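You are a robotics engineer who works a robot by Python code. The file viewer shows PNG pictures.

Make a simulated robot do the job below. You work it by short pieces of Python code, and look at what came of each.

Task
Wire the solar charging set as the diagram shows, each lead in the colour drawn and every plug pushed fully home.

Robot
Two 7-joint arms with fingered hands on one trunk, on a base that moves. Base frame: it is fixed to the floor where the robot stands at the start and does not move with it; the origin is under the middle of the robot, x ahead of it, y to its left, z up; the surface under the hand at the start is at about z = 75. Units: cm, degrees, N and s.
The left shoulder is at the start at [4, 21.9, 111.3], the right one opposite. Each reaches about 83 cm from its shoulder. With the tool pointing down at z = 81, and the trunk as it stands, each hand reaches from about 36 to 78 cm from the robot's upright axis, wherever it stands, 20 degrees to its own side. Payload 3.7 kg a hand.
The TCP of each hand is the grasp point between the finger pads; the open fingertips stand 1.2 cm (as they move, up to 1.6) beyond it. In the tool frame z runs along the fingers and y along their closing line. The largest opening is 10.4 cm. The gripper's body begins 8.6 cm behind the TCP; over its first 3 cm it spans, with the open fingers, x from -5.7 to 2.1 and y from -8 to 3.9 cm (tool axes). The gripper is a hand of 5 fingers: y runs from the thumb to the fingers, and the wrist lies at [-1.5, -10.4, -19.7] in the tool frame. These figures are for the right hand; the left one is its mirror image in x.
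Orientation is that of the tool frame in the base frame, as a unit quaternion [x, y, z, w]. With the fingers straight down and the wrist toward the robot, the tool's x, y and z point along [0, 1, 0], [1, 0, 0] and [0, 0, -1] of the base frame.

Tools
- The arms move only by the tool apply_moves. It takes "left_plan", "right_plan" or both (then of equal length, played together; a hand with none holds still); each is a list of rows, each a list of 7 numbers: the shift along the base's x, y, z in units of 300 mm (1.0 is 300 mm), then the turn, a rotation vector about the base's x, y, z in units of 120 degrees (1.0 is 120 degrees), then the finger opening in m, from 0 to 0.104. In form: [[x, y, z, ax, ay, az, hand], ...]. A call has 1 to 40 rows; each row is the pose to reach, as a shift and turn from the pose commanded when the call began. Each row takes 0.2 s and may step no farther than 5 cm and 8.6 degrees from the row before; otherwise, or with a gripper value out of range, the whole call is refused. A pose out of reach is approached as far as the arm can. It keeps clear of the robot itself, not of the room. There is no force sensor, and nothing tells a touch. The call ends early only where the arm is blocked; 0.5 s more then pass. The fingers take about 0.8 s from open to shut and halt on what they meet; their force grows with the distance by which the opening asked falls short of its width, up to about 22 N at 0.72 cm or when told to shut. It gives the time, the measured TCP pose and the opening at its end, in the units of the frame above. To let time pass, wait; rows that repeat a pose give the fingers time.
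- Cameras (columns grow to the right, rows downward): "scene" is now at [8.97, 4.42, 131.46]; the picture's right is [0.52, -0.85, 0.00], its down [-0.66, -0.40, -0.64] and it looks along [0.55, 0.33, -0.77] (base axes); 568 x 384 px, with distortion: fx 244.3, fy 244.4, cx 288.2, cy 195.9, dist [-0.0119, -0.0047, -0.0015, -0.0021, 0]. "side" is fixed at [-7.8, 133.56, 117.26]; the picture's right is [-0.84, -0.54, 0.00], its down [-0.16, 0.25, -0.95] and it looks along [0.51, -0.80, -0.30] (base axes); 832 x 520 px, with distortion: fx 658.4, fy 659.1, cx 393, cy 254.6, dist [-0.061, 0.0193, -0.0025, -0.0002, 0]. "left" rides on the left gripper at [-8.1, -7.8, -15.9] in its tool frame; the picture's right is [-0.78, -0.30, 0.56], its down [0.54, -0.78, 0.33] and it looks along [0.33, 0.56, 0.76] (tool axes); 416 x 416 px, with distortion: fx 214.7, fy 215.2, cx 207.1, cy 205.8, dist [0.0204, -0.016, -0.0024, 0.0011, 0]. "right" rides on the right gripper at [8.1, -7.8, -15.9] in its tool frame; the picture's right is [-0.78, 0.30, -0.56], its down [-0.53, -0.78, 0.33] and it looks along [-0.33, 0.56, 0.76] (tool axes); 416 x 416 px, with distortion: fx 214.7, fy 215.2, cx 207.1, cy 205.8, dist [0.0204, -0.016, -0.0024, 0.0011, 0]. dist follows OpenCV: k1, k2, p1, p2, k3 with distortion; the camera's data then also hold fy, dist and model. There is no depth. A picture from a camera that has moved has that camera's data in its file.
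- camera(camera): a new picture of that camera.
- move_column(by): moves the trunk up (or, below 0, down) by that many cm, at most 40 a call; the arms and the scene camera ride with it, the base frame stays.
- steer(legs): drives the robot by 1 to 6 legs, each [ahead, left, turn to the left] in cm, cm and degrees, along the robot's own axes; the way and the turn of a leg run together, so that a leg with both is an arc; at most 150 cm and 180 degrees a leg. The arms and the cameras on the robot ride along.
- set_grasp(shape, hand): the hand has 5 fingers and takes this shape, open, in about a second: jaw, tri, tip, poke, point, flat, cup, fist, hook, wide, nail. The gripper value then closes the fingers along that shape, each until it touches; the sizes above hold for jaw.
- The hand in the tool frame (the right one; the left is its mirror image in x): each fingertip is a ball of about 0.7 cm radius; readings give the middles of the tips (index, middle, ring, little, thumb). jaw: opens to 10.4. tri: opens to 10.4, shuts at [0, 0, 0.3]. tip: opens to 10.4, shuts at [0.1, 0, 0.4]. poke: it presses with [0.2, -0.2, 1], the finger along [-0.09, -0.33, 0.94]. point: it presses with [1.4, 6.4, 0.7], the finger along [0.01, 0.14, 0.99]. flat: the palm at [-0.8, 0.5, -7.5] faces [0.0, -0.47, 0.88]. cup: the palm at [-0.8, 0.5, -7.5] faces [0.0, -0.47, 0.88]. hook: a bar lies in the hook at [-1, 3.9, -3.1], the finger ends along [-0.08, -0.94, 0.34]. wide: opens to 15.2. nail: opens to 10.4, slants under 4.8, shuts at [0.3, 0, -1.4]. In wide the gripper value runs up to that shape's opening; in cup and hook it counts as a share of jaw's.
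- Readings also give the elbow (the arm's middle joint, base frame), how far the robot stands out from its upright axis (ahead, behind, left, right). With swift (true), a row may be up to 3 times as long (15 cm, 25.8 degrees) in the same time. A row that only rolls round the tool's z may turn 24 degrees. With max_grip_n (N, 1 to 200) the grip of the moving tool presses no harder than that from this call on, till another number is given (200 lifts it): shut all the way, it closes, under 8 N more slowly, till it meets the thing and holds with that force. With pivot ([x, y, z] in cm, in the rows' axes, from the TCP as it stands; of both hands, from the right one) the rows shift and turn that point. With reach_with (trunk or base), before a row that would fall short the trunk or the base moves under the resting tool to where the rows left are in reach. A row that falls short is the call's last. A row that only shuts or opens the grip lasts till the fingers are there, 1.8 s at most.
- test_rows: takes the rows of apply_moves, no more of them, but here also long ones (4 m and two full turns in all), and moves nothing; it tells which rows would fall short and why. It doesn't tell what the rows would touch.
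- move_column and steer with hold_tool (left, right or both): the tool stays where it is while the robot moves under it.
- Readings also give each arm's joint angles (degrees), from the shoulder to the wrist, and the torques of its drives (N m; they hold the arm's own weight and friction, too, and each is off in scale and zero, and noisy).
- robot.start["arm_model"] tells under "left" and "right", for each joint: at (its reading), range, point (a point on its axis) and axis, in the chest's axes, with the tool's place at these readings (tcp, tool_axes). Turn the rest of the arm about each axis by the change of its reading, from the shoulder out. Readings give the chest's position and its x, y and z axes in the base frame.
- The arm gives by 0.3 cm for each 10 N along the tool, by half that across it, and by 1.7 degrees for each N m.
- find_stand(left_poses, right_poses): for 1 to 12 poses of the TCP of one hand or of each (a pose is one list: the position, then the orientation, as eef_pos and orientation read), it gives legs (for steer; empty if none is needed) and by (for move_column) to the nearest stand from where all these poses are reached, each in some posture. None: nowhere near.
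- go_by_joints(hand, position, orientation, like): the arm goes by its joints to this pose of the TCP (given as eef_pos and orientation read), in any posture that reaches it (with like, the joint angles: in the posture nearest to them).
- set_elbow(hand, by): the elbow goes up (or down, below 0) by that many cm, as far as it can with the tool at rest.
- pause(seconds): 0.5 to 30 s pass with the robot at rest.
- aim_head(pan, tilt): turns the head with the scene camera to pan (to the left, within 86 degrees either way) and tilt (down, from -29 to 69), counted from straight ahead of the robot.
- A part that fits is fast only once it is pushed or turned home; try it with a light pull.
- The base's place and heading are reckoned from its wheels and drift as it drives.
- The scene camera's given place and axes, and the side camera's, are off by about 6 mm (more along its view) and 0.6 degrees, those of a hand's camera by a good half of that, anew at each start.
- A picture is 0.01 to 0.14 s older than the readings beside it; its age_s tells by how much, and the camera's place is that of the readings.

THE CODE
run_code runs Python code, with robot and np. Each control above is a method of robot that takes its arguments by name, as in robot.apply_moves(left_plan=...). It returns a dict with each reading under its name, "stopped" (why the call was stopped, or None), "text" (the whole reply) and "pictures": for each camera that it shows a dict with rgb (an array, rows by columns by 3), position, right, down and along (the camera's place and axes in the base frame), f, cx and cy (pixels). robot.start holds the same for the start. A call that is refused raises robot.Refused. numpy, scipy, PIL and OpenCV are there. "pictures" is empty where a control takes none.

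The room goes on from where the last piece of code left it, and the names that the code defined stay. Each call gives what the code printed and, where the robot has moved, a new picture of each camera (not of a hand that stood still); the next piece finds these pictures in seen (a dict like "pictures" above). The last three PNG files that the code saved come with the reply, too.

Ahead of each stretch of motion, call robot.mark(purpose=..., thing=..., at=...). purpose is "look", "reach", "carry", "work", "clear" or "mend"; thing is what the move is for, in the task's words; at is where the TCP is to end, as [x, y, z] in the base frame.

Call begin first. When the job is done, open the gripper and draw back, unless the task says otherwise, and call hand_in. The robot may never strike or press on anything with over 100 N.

Request:
begin()

```text
The code runs in /workdir/runs/start0.
t: 0.0
left_eef_pos: [32.04, 35.73, 105.33]
left_orientation: [0.707, 0.707, -0.001, 0.0]
left_width: 10.34
left_shape: jaw
left_fingertips: [[-0.68, 5.82, 0.25], [1.18, 5.92, 0.37], [2.82, 6.01, -0.01], [4.31, 5.65, -1.84], [0.02, -5.87, 0.2]]
left_joint angles: [47.8, 113.2, -22.9, 135.2, 99.1, -66.4, 36.5]
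left_joint torques: [2.78, 10.01, 5.67, -2.49, -0.39, 0.42, -0.06]
left_elbow: [-3.76, 51.6, 120.55]
right_eef_pos: [42.47, 3.45, 108.45]
right_orientation: [0.707, 0.707, -0.001, 0.001]
right_width: 10.37
right_shape: jaw
right_fingertips: [[0.6, 5.78, 0.35], [-1.09, 5.88, 0.44], [-2.8, 5.91, -0.04], [-4.31, 5.72, -1.91], [0.0, -5.9, 0.1]]
right_joint angles: [114.5, 13.7, -82.9, 105.2, -100.7, 97.0, -89.9]
right_joint torques: [11.75, 1.92, 7.55, -2.25, -0.85, 0.11, -0.2]
right_elbow: [32.27, -27.28, 124.33]
trunk travel left (down, up): [-35.0, 12.1]
robot x, y, heading: [-0.36, 0.25, 0.1]
stands out: [50.1, 37.4, 59.3, 32.8]
chest position: [0.14, 0.17, 111.19]
chest axes: [[1.0, 0.0, -0.0006], [0.0, 1.0, -0.0018], [0.0006, 0.0018, 1.0]]
head pan, tilt: [31.2, 50.1]
at 0 s; pictures: scene, right, left, side
```

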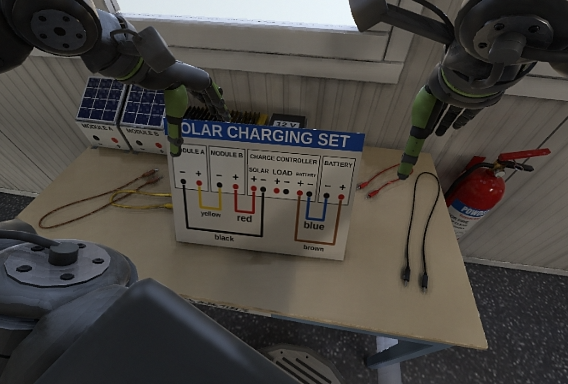

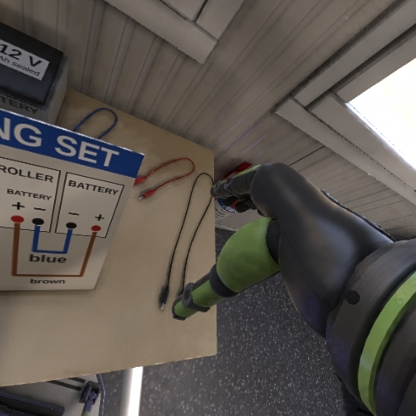

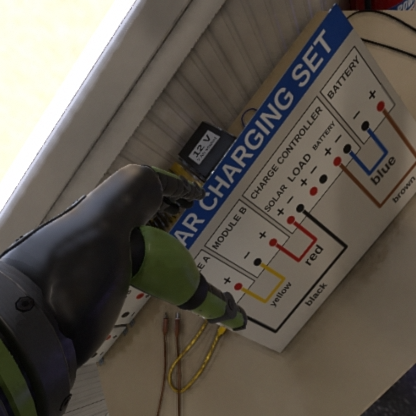

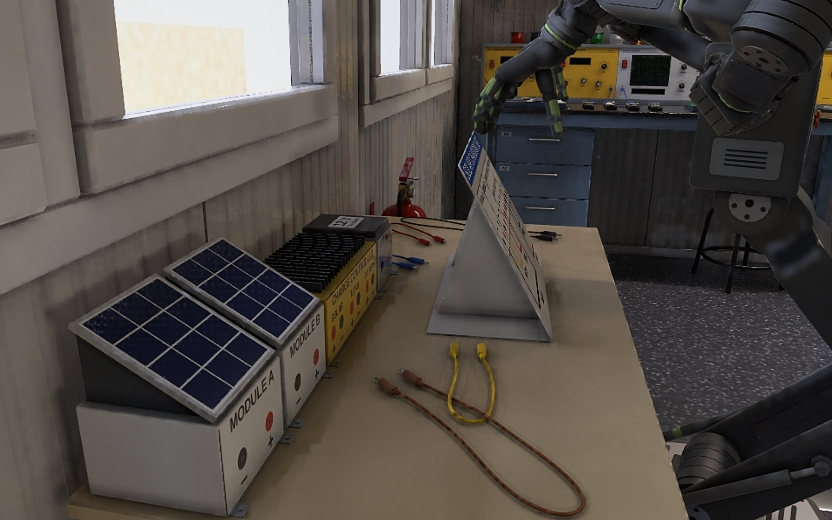

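```python
import cv2, json
from PIL import Image
S=robot.start
print(S.keys())
for k,v in S['pictures'].items():
    print(k,{a:(b if a!='rgb' else b.shape) for a,b in v.items()})
print(S['arm_model'])
def save(img,name,scale=2,box=None):
    if box is not None:
        x0,y0,x1,y1=box; img=img[y0:y1,x0:x1]
    im=cv2.resize(np.ascontiguousarray(img),None,fx=scale,fy=scale,interpolation=cv2.INTER_CUBIC)
    Image.fromarray(im).save(name)
save(S['pictures']['scene']['rgb'],'a.png',3)
save(S['pictures']['side']['rgb'],'b.png',2)
save(S['pictures']['left']['rgb'],'c.png',3)
```

```text
dict_keys(['stopped', 'text', 't', 'left_eef_pos', 'left_orientation', 'left_width', 'left_shape', 'left_fingertips', 'left_joint angles', 'left_joint torques', 'left_elbow', 'right_eef_pos', 'right_orientation', 'right_width', 'right_shape', 'right_fingertips', 'right_joint angles', 'right_joint torques', 'right_elbow', 'trunk travel left (down, up)', 'robot x, y, heading', 'stands out', 'chest position', 'chest axes', 'head pan, tilt', 'pictures', 'arm_model'])
scene {'position': array([  8.97,   4.42, 131.46]), 'right': array([ 0.5187, -0.855 ,  0.0012]), 'down': array([-0.6565, -0.3992, -0.64  ]), 'along': array([ 0.5477,  0.3311, -0.7684]), 'f': 244.3, 'cx': 288.2, 'cy': 195.9, 'fy': 244.4, 'dist': array([-0.0119, -0.0047, -0.0015, -0.0021,  0.    ]), 'model': 'radial', 'age_s': 0.138, 'rgb': (384, 568, 3)}
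right {'position': array([ 34.7 ,  11.43, 124.3 ]), 'right': array([ 0.2959, -0.7757,  0.5574]), 'down': array([-0.7773, -0.5346, -0.3315]), 'along': array([ 0.5552, -0.3352, -0.7611]), 'f': 214.7, 'cx': 207.1, 'cy': 205.8, 'fy': 215.2, 'dist': array([ 0.0204, -0.016 , -0.0024,  0.0011,  0.    ]), 'model': 'radial', 'age_s': 0.108, 'rgb': (416, 416, 3)}
left {'position': array([ 24.36,  27.68, 121.16]), 'right': array([-0.2964, -0.7768, -0.5556]), 'down': array([-0.777 ,  0.5345, -0.3326]), 'along': array([ 0.5553,  0.3331, -0.762 ]), 'f': 214.7, 'cx': 207.1, 'cy': 205.8, 'fy': 215.2, 'dist': array([ 0.0204, -0.016 , -0.0024,  0.0011,  0.    ]), 'model': 'radial', 'age_s': 0.125, 'rgb': (416, 416, 3)}
side {'position': array([ -7.8 , 133.56, 117.26]), 'right': array([-0.8421, -0.5394,  0.    ]), 'down': array([-0.1616,  0.2523, -0.9541]), 'along': array([ 0.5146, -0.8034, -0.2996]), 'f': 658.4, 'cx': 393.0, 'cy': 254.6, 'fy': 659.1, 'dist': array([-0.061 ,  0.0193, -0.0025, -0.0002,  0.    ]), 'model': 'radial', 'age_s': 0.111, 'rgb': (520, 832, 3)}
{'left': {'at': [47.84, 113.19, -22.93, 135.24, 99.1, -66.43, 36.46], 'range': [[-66.0, 170.0], [-23.0, 147.0], [-147.0, 147.0], [2.0, 144.0], [-164.0, 164.0], [-115.0, 115.0], [-172.0, 172.0]], 'point': [[3.93, 14.86, 0.09], [3.93, 21.71, 0.1], [1.15, 30.45, 2.63], [-3.57, 51.16, 9.42], [5.05, 47.56, 11.58], [21.56, 36.71, 14.03], [24.87, 36.73, 9.64]], 'axis': [[0.0, -1.0, -0.0018], [0.6707, -0.0013, 0.7417], [0.2921, -0.9187, -0.2658], [0.3667, 0.3642, -0.8561], [-0.8294, 0.5449, -0.1234], [-0.4743, -0.8034, -0.3601], [-0.6024, -0.0022, 0.7982]], 'slides': [False, False, False, False, False, False, False], 'tcp': [32.02, 35.27, -5.69], 'tool_axes': [[-0.0001, 1.0, 0.0027], [1.0, 0.0001, 0.0007], [0.0007, 0.0027, -1.0]]}, 'right':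 {'at': [114.48, 13.66, -82.88, 105.18, -100.75, 97.01, -89.88], 'range': [[-66.0, 170.0], [-23.0, 147.0], [-147.0, 147.0], [2.0, 144.0], [-164.0, 164.0], [-115.0, 115.0], [-172.0, 172.0]], 'point': [[3.93, -15.26, 0.03], [3.93, -22.12, 0.02], [12.35, -24.37, 3.85], [32.3, -27.7, 13.22], [33.39, -18.36, 15.03], [31.89, 1.4, 17.0], [35.2, 1.41, 12.61]], 'axis': [[0.0, -1.0, -0.0018], [0.4149, 0.0017, -0.9099], [0.8841, -0.2369, 0.4027], [-0.4383, -0.122, 0.8905], [-0.0752, 0.9922, 0.0989], [-0.7982, -0.0005, -0.6023], [0.6023, 0.0022, -0.7982]], 'slides': [False, False, False, False, False, False, False], 'tcp': [42.35, 2.95, -2.71], 'tool_axes': [[0.0, 1.0, 0.0027], [1.0, 0.0, 0.0007], [0.0007, 0.0027, -1.0]]}}
at 0 s; pictures: a.png, b.png, c.png
```

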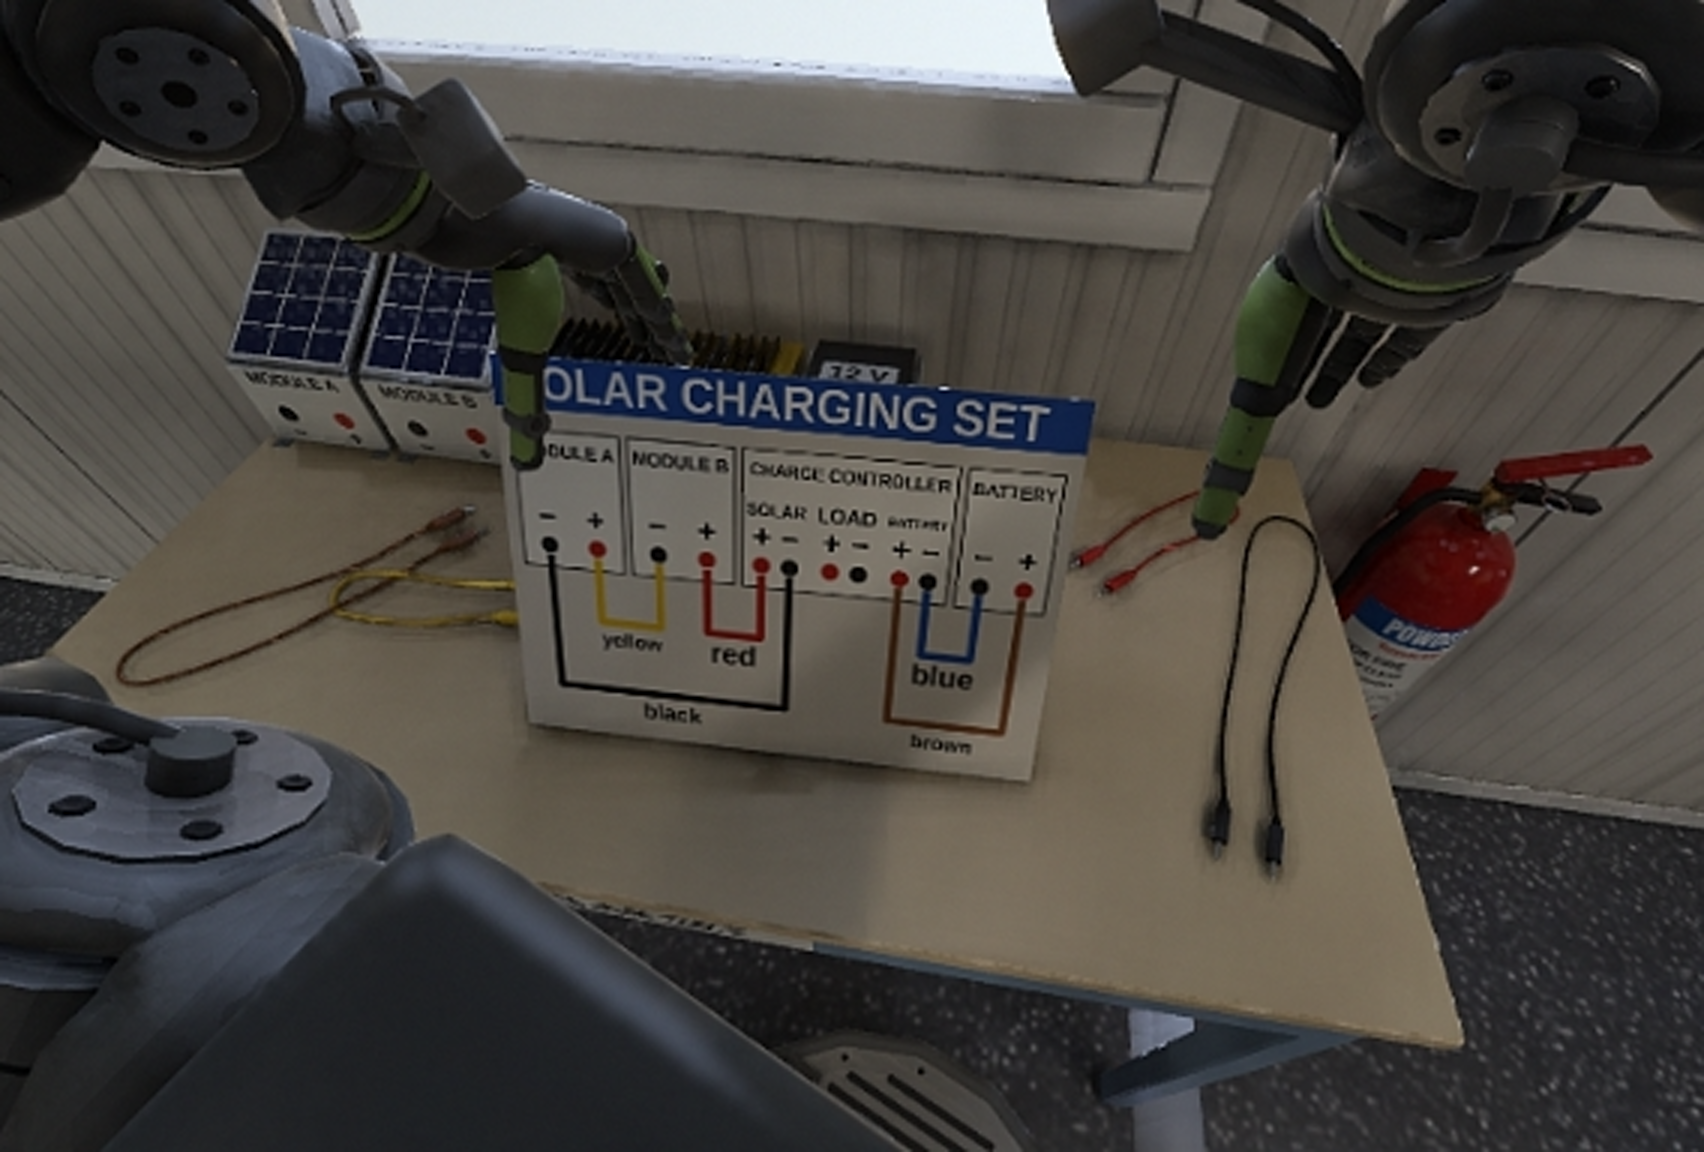

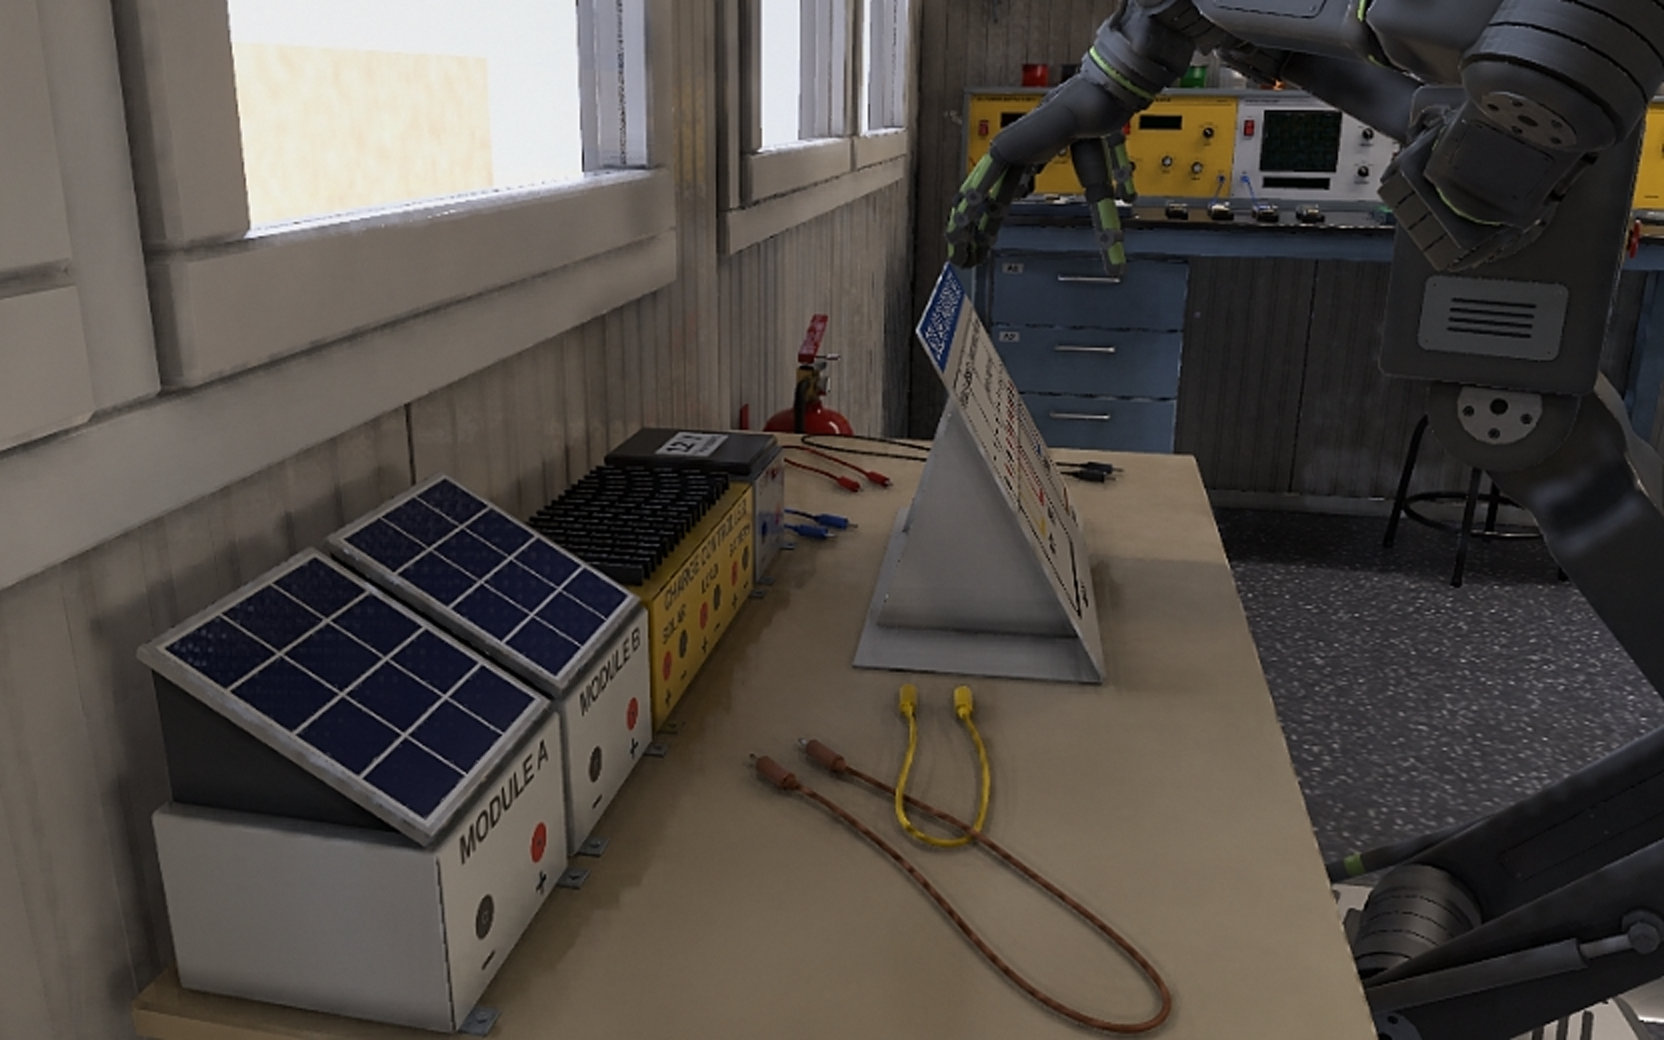

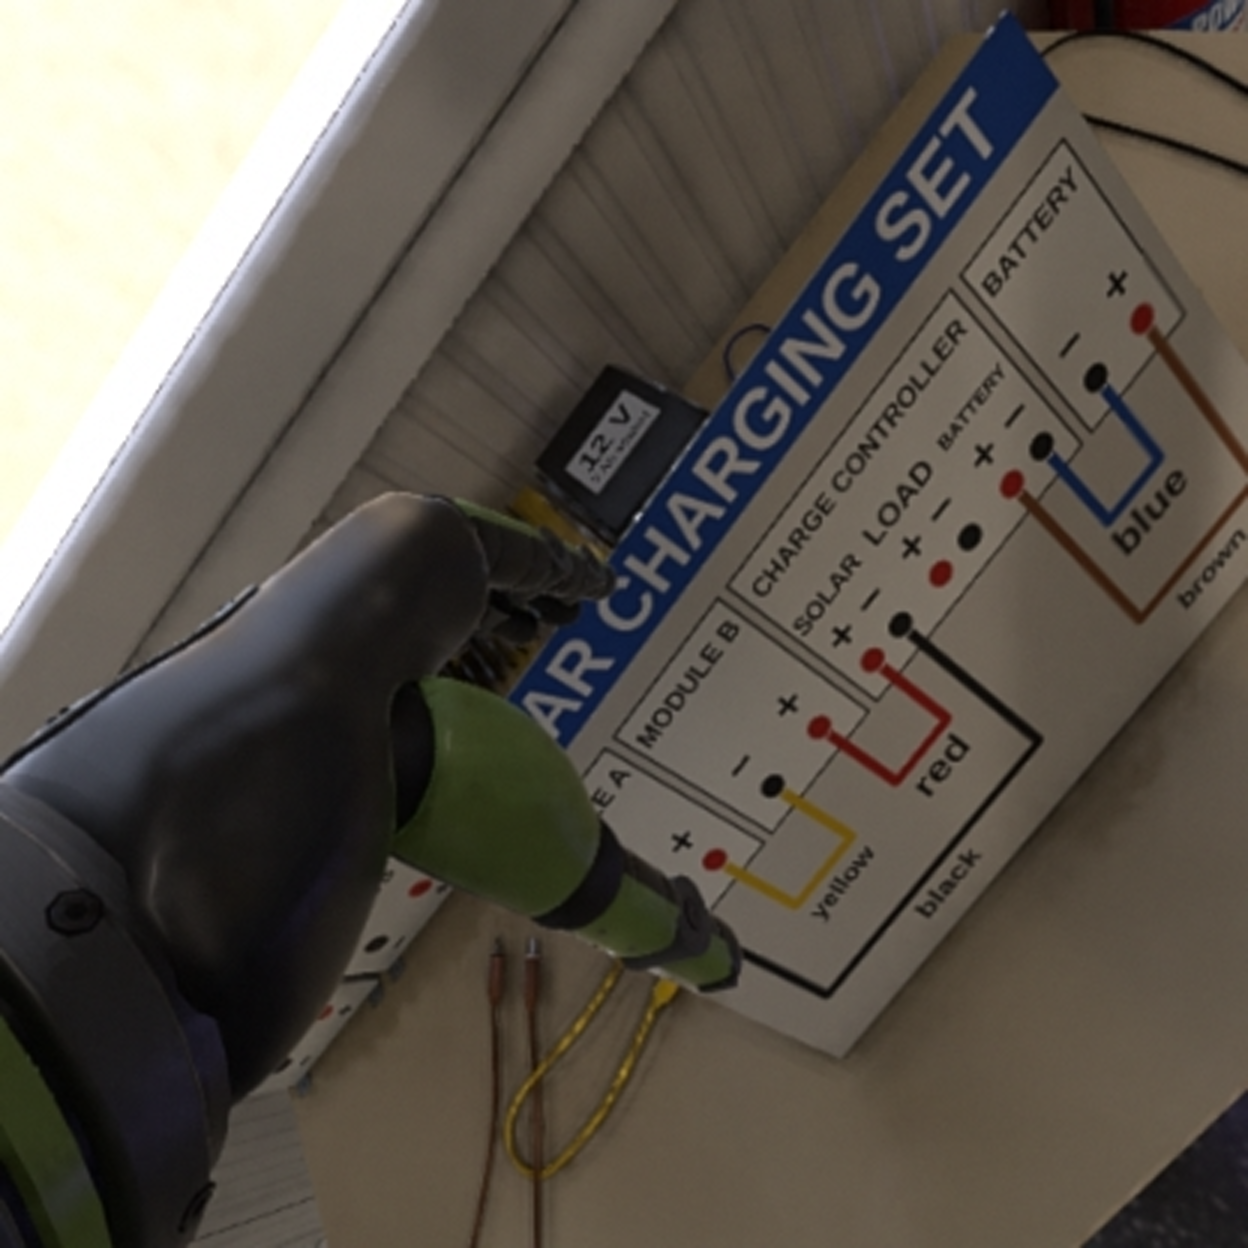

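```python
from scipy.spatial.transform import Rotation as Rot
np.set_printoptions(precision=2,suppress=True,linewidth=160)
def Kof(c): return np.array([[c['f'],0,c['cx']],[0,c['fy'],c['cy']],[0,0,1.]])
def Rof(c):
    R=np.stack([c['right'],c['down'],c['along']],1)
    u,s,vt=np.linalg.svd(R); return u@vt
def ray(c,u,v):
    p=cv2.undistortPoints(np.array([[[u,v]]],float),Kof(c),np.array(c['dist'],float))[0,0]
    d=Rof(c)@np.array([p[0],p[1],1.]); return np.array(c['position'],float),d/np.linalg.norm(d)
def proj(c,P):
    P=np.atleast_2d(np.array(P,float)); Q=(P-c['position'])@Rof(c)
    uv,_=cv2.projectPoints(Q,np.zeros(3),np.zeros(3),Kof(c),np.array(c['dist'],float))
    return uv.reshape(-1,2)
def onz(c,u,v,z):
    o,d=ray(c,u,v); return o+d*(z-o[2])/d[2]
def onplane(c,u,v,p,n):
    o,d=ray(c,u,v); return o+d*((np.array(p)-o)@n)/(d@n)
def tri(obs):
    A=np.zeros((3,3));b=np.zeros(3);L=[]
    for c,u,v in obs:
        o,d=ray(c,u,v);M=np.eye(3)-np.outer(d,d);A+=M;b+=M@o;L.append((o,M))
    P=np.linalg.solve(A,b)
    return P,np.array([np.linalg.norm(M@(P-o)) for o,M in L])
P0=S['pictures'];sc=P0['scene'];sd=P0['side'];lf=P0['left'];rt=P0['right']
def z3(u,v,s=3): return ((u+.5)/s-.5,(v+.5)/s-.5)
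pts={
'A-':[(sc,*z3(288,413)),(sd,*z3(485,917,2))],
'A+':[(sc,*z3(343,420)),(sd,*z3(538,842,2))],
'B-':[(sc,*z3(417,428)),(sd,*z3(595,764,2))],
'B+':[(sc,*z3(477,436)),(sd,*z3(632,713,2))],
'boardBL':[(sc,*z3(529,722)),(sd,*z3(1103,682,2)),(lf,*z3(841,1057))],
'boardTR':[(sc,*z3(1094,401)),(sd,*z3(949,262,2)),(lf,*z3(1005,12))],
'boardTL':[(sc,*z3(492,352)),(sd,*z3(918,329,2))],
'brown1':[(sc,*z3(447,519)),(sd,*z3(773,772,2)),(lf,*z3(497,975))],
'brown2':[(sc,*z3(460,542)),(sd,*z3(824,755,2)),(lf,*z3(533,975))],
'red1':[(sc,*z3(1090,555)),(sd,*z3(848,484,2))],
'red2':[(sc,*z3(1120,580)),(sd,*z3(878,479,2))],
'blk1':[(sc,*z3(1220,822)),(sd,*z3(1093,476,2))],
'blk2':[(sc,*z3(1274,842)),(sd,*z3(1100,468,2))],
'tableFR':[(sc,*z3(1462,1045)),(sd,*z3(1194,455,2))],
}
for k,o in pts.items(): print(k,*tri(o))
for k,(u,v) in {'boardBR':(1031,779),'tFR':(1462,1045),'tBR':(1289,461),'tBL':(262,442),'tfront':(545,885),'tleft':(50,655)}.items(): print(k,onz(sc,*z3(u,v),75))
for k,(u,v) in {'boardbackL':(853,665),'boardFL':(1103,682),'boardbackR':(900,508),'Afront':(455,1030),'Aback':(182,985),'yel1':(908,700),'yel2':(963,700),'blue1':(812,532),'blue2':(833,521),'ctrlL':(655,738),'ctrlR':(752,590),'batR':(783,545)}.items(): print(k,onz(sd,*z3(u,v,2),75))
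save(rt['rgb'],'a.png',3)
save(sd['rgb'],'b.png',5,(290,190,480,390))
```

```text
A- [33.37 96.23 80.13] [0.17 0.17]
A+ [35.92 89.75 80.05] [0.15 0.15]
B- [39.29 81.33 79.94] [0.26 0.26]
B+ [41.92 74.63 79.8 ] [0.26 0.26]
boardBL [21.06 44.94 75.5 ] [0.53 0.34 0.64]
boardTR [ 50.99  12.41 101.98] [0.48 0.79 0.34]
boardTL [ 34.43  50.88 101.93] [0.42 0.42]
brown1 [33.77 70.51 75.99] [0.82 0.17 0.84]
brown2 [32.36 66.68 75.95] [0.85 0.27 0.94]
red1 [63.17 10.76 76.27] [0.63 0.63]
red2 [61.45  7.04 76.26] [0.69 0.69]
blk1 [41.61 -7.82 76.04] [0.82 0.82]
blk2 [ 42.21 -11.84  75.95] [0.82 0.82]
tableFR [ 35.04 -26.12  75.2 ] [0.71 0.71]
boardBR [38.82  6.43 75.  ]
tFR [ 35.92 -26.26  75.  ]
tBR [92.02 -3.94 75.  ]
tBL [ 30.97 102.96  75.  ]
tfront [11.9  34.26 75.  ]
tleft [ 2.11 90.18 75.  ]
boardbackL [38.63 51.45 75.  ]
boardFL [21.01 44.05 75.  ]
boardbackR [54.83 13.14 75.  ]
Afront [33.38 98.61 75.  ]
Aback [ 47.29 103.91  75.  ]
yel1 [32.1  54.71 75.  ]
yel2 [28.68 52.55 75.  ]
blue1 [58.53 25.21 75.  ]
blue2 [58.58 20.93 75.  ]
ctrlL [44.03 69.51 75.  ]
ctrlR [54.43 42.15 75.  ]
batR [58.81 30.21 75.  ]
at 0 s; pictures: a.png, b.png
```

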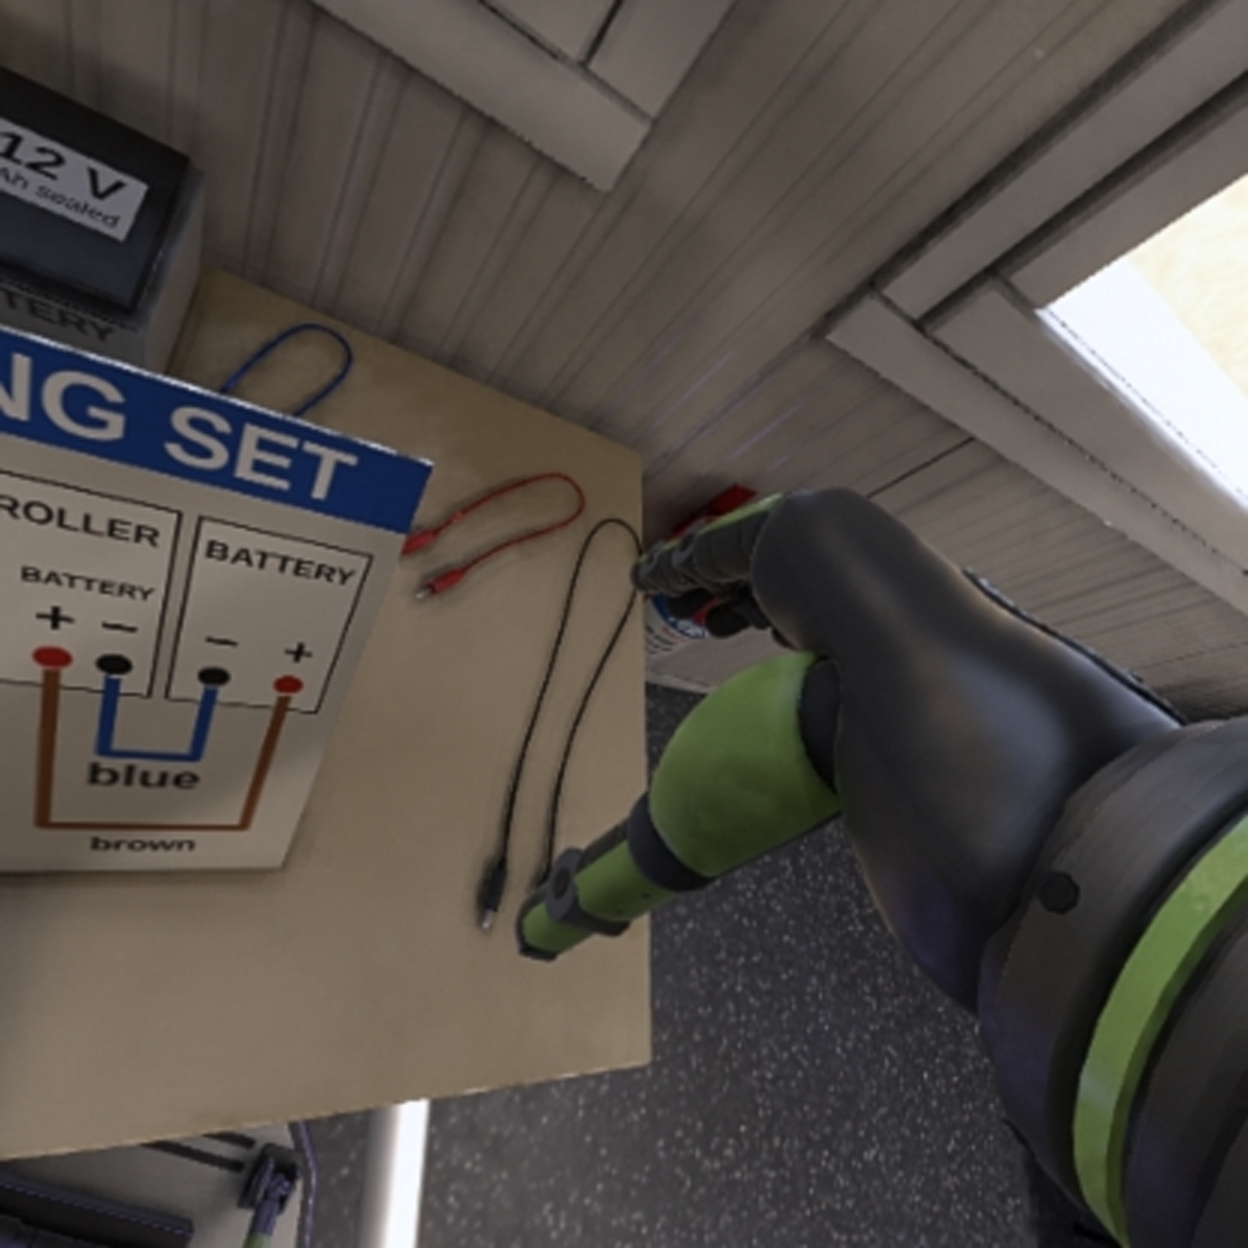

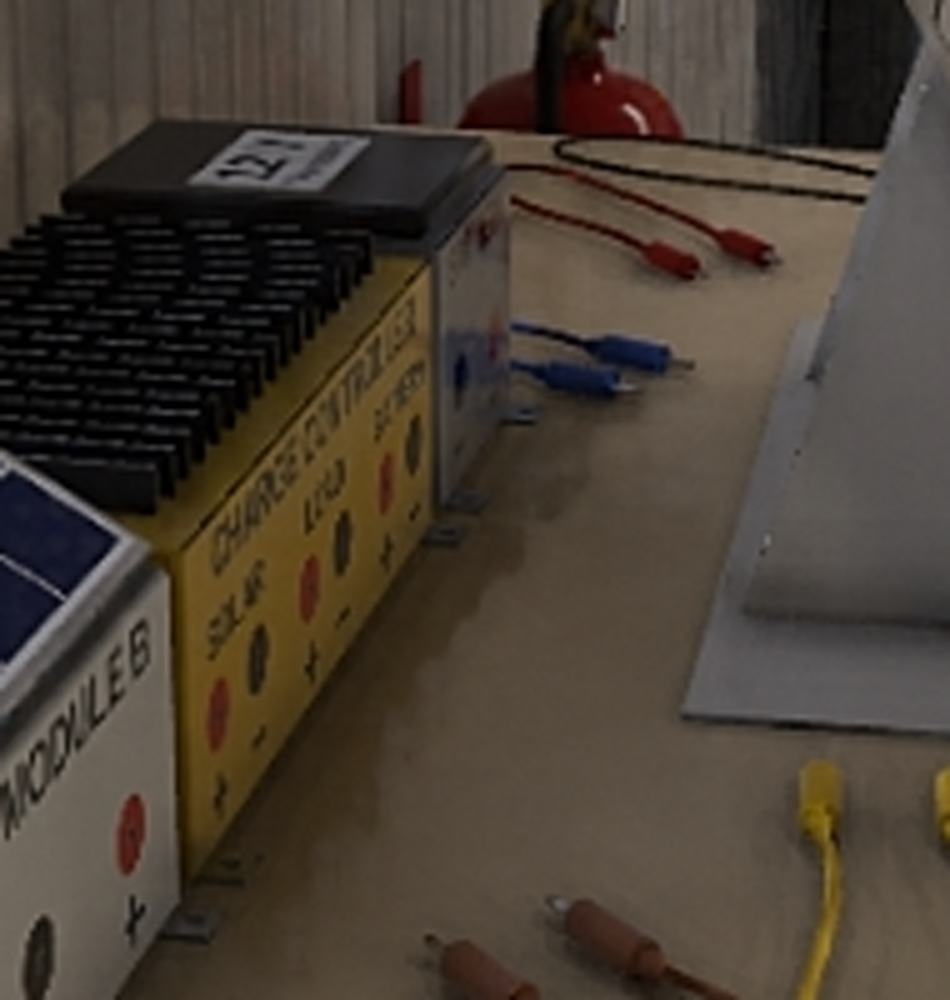

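```python
def shot(name,n=4):
    cs=[robot.camera(camera=name)['pictures'][name] for i in range(n)]
    c=dict(cs[-1]); c['rgb']=np.clip(np.mean([k['rgb'].astype(float) for k in cs],0)+.5,0,255).astype(np.uint8); return c
sd=shot('side',6); sc=shot('scene',6)
def gam(img,g=0.7): return (255*(img/255.)**g).astype(np.uint8)
def crop(img,box,scale,g=0.75,grid=10):
    x0,y0,x1,y1=[int(b) for b in box]
    x0=max(0,x0);y0=max(0,y0);x1=min(img.shape[1],x1);y1=min(img.shape[0],y1)
    im=cv2.resize(gam(img[y0:y1,x0:x1],g),None,fx=scale,fy=scale,interpolation=cv2.INTER_CUBIC)
    if grid:
        for x in range((x0//grid+1)*grid,x1,grid):
            X=int((x-x0+.5)*scale);cv2.line(im,(X,0),(X,8),(0,255,255),1);cv2.putText(im,str(x),(X-12,20),0,.4,(0,255,255),1)
        for y in range((y0//grid+1)*grid,y1,grid):
            Y=int((y-y0+.5)*scale);cv2.line(im,(0,Y),(8,Y),(0,255,255),1);cv2.putText(im,str(y),(10,Y+4),0,.4,(0,255,255),1)
    return im
def sv(im,n): Image.fromarray(im).save(n)
sv(crop(sd['rgb'],(365,330,505,410),10),'a.png')
sv(crop(sd['rgb'],(600,0,832,520),3,0.6,20),'b.png')
sv(crop(sc['rgb'],(230,230,520,384),5,0.55,20),'c.png')
print(robot.camera(camera='side')['t'] if 't' in robot.camera(camera='side') else '')
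```

```text
at 0 s; pictures: a.png, b.png, c.png
```

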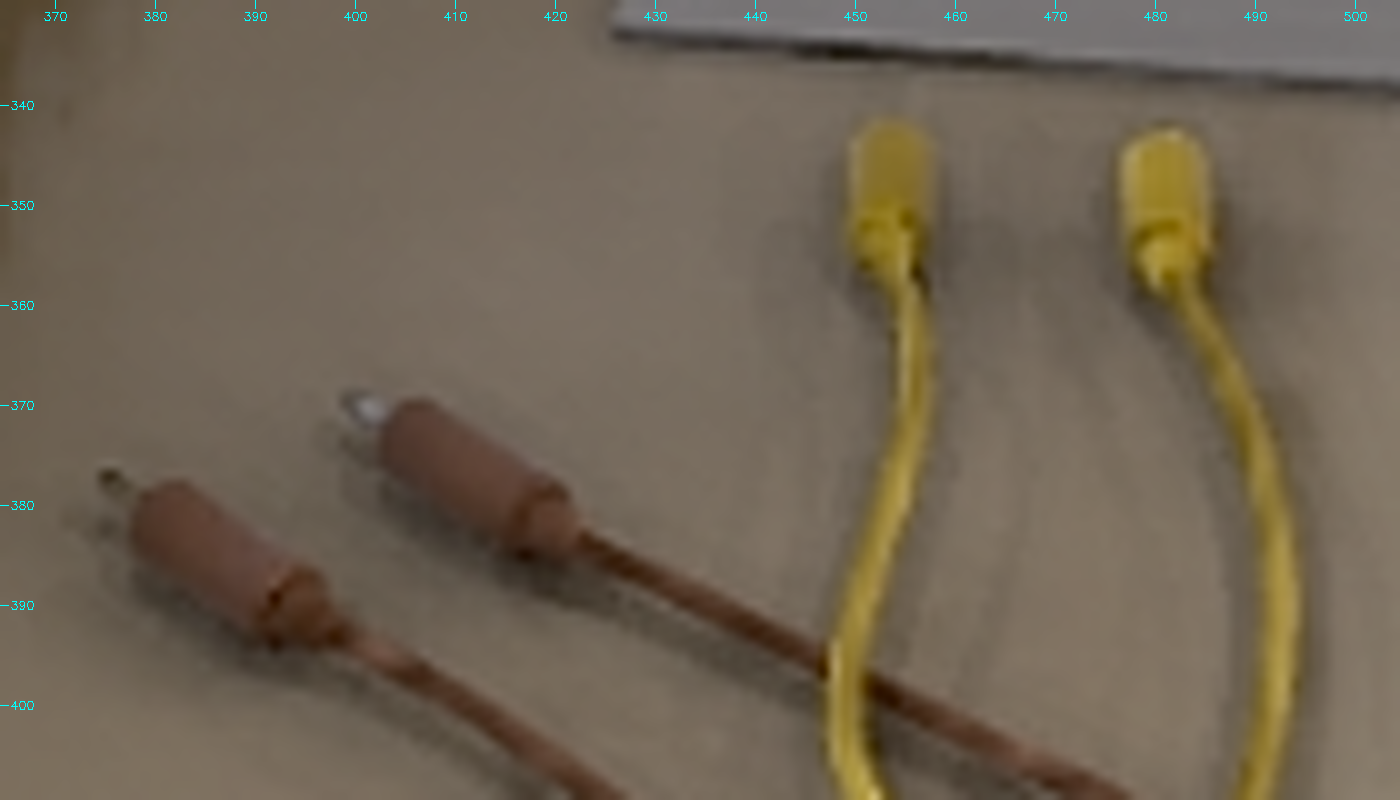

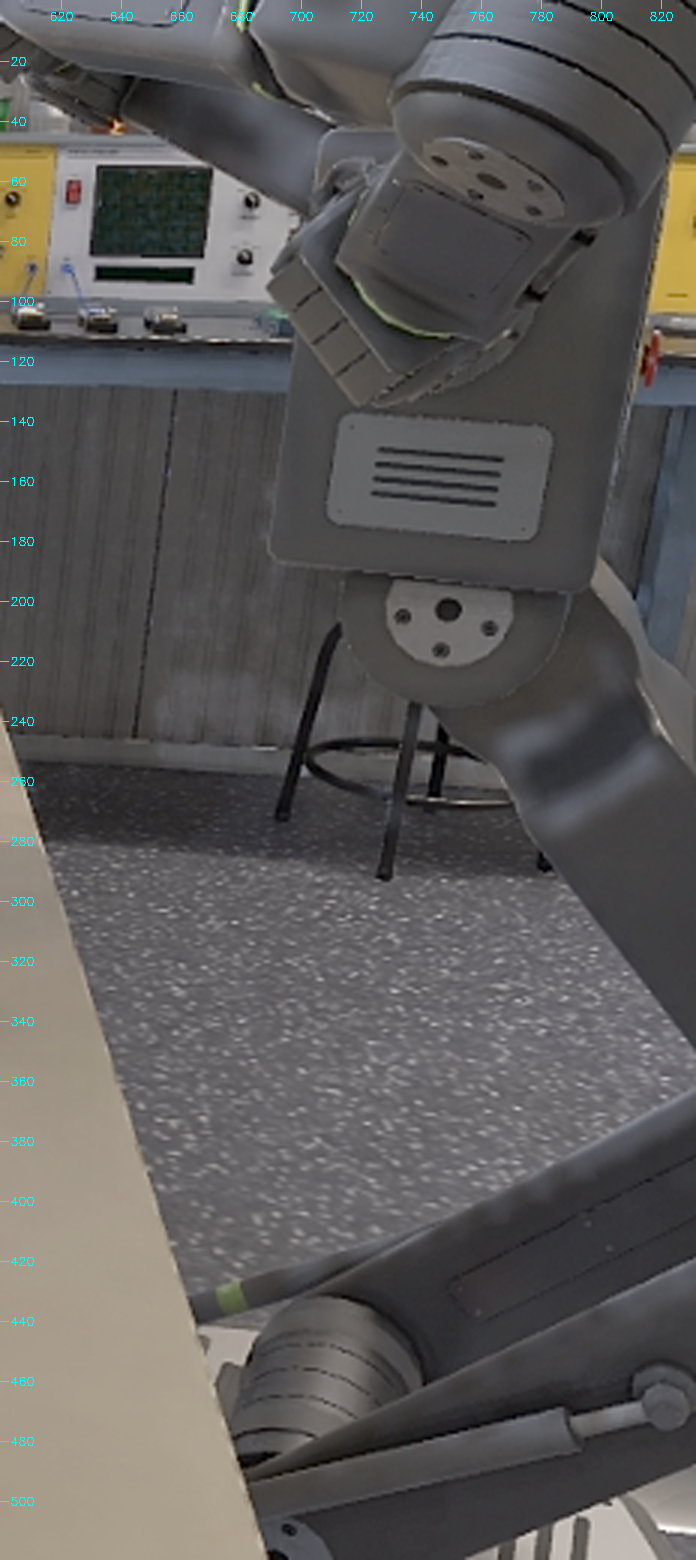

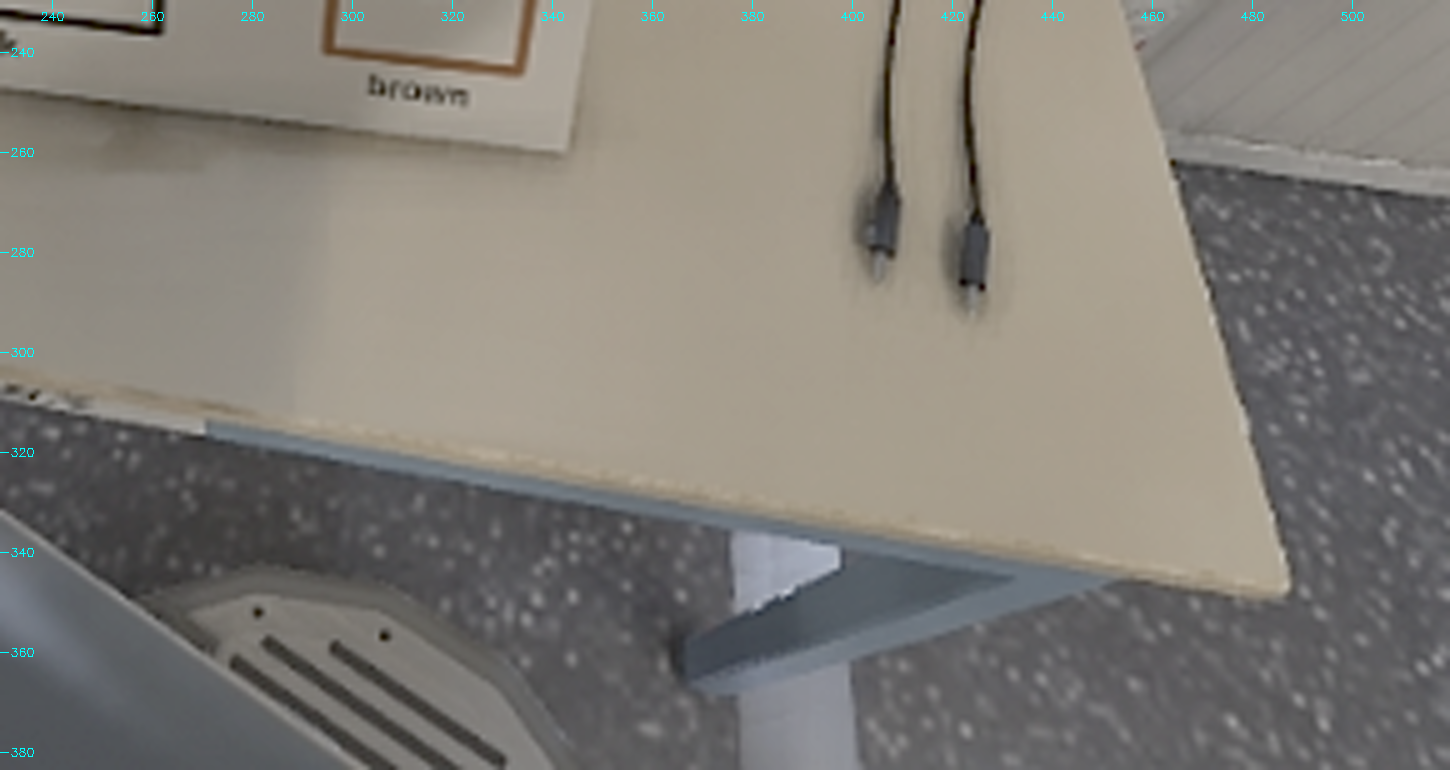

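```python
TH=np.radians(21.6)
RT=Rot.from_euler('z',TH).as_matrix()
def toT(P): return np.array(P,float)@RT
def frT(P): return np.array(P,float)@RT.T
for k,(u,v) in {'b1 tip':(374.5,376.7),'b1 front':(380.5,381.5),'b1 rear':(394,390),'b1 rel':(397,392),'b2 tip':(399,369.3),'b2 front':(405,373.5),'b2 rear':(418.3,381.7),'b2 rel':(420.5,383),
 'y1 f':(453.5,345.5),'y1 r':(453,353.5),'y1 L':(449.3,350),'y1 R':(457.7,350),'y2 f':(481,346.5),'y2 r':(481.3,354.5),'y2L':(476.6,350),'y2R':(485.7,350)}.items(): print(k,toT(onz(sd,u,v,75.6)))
for k,(u,v) in {'f':(405.9,280),'r':(406.8,270.5),'tip':(405.2,285),'f2':(424,286.5),'r2':(424.6,275),'tip2':(423.8,292.5)}.items(): print(k,toT(onz(sc,u,v,75.6)))
def z5(u,v): return (290+(u+.5)/5-.5,190+(v+.5)/5-.5)
for k,(u,v) in {'B+':(131,833),'S+':(218,714),'S-':(258,660),'L+':(310,588),'L-':(343,543),'CB+':(387,483),'CB-':(415,447),'Bat-':(461,375),'Bat+':(495,333),'ctrlTL':(187,545),'ctrlTR':(431,262),'ctrlBL':(190,880),'batTL':(440,252),'batTR':(508,172),'batBR':(510,410)}.items():
    print(k,toT(onplane(sd,*z5(u,v),frT([66.45,0,0]),frT([1,0,0]))))
sv(crop(sd['rgb'],(315,215,440,375),8),'a.png')
sv(crop(sd['rgb'],(455,0,640,150),7),'b.png')
sv(crop(sd['rgb'],(190,320,340,520),6),'c.png')
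```

```text
b1 tip [59.36 50.51 75.6 ]
b1 front [58.3  51.65 75.6 ]
b1 rear [56.13 53.53 75.6 ]
b1 rel [55.66 53.97 75.6 ]
b2 tip [56.55 47.8  75.6 ]
b2 front [55.53 48.84 75.6 ]
b2 rear [53.42 50.76 75.6 ]
b2 rel [53.08 51.06 75.6 ]
y1 f [50.06 38.88 75.6 ]
y1 r [49.85 41.55 75.6 ]
y1 L [50.5  40.51 75.6 ]
y1 R [49.3  40.28 75.6 ]
y2 f [46.06 38.47 75.6 ]
y2 r [45.84 41.12 75.6 ]
y2L [46.61 39.77 75.6 ]
y2R [45.31 39.53 75.6 ]
f [ 35.33 -22.79  75.6 ]
r [ 37.75 -23.31  75.6 ]
tip [ 34.09 -22.48  75.6 ]
f2 [ 34.42 -26.73  75.6 ]
r2 [ 37.28 -27.35  75.6 ]
tip2 [ 33.01 -26.44  75.6 ]
B+ [66.45 53.39 79.33]
S+ [66.45 45.26 79.1 ]
S- [66.45 41.02 78.96]
L+ [66.45 34.92 78.82]
L- [66.45 30.67 78.7 ]
CB+ [66.45 24.45 78.52]
CB- [66.45 20.13 78.31]
Bat- [66.45 12.29 78.45]
Bat+ [66.45  5.83 78.09]
ctrlTL [66.45 47.66 85.12]
ctrlTR [66.45 17.29 84.3 ]
ctrlBL [66.45 48.44 75.5 ]
batTL [66.45 15.79 84.24]
batTR [66.45  3.17 83.95]
batBR [66.45  2.79 73.87]
at 0 s; pictures: a.png, b.png, c.png
```

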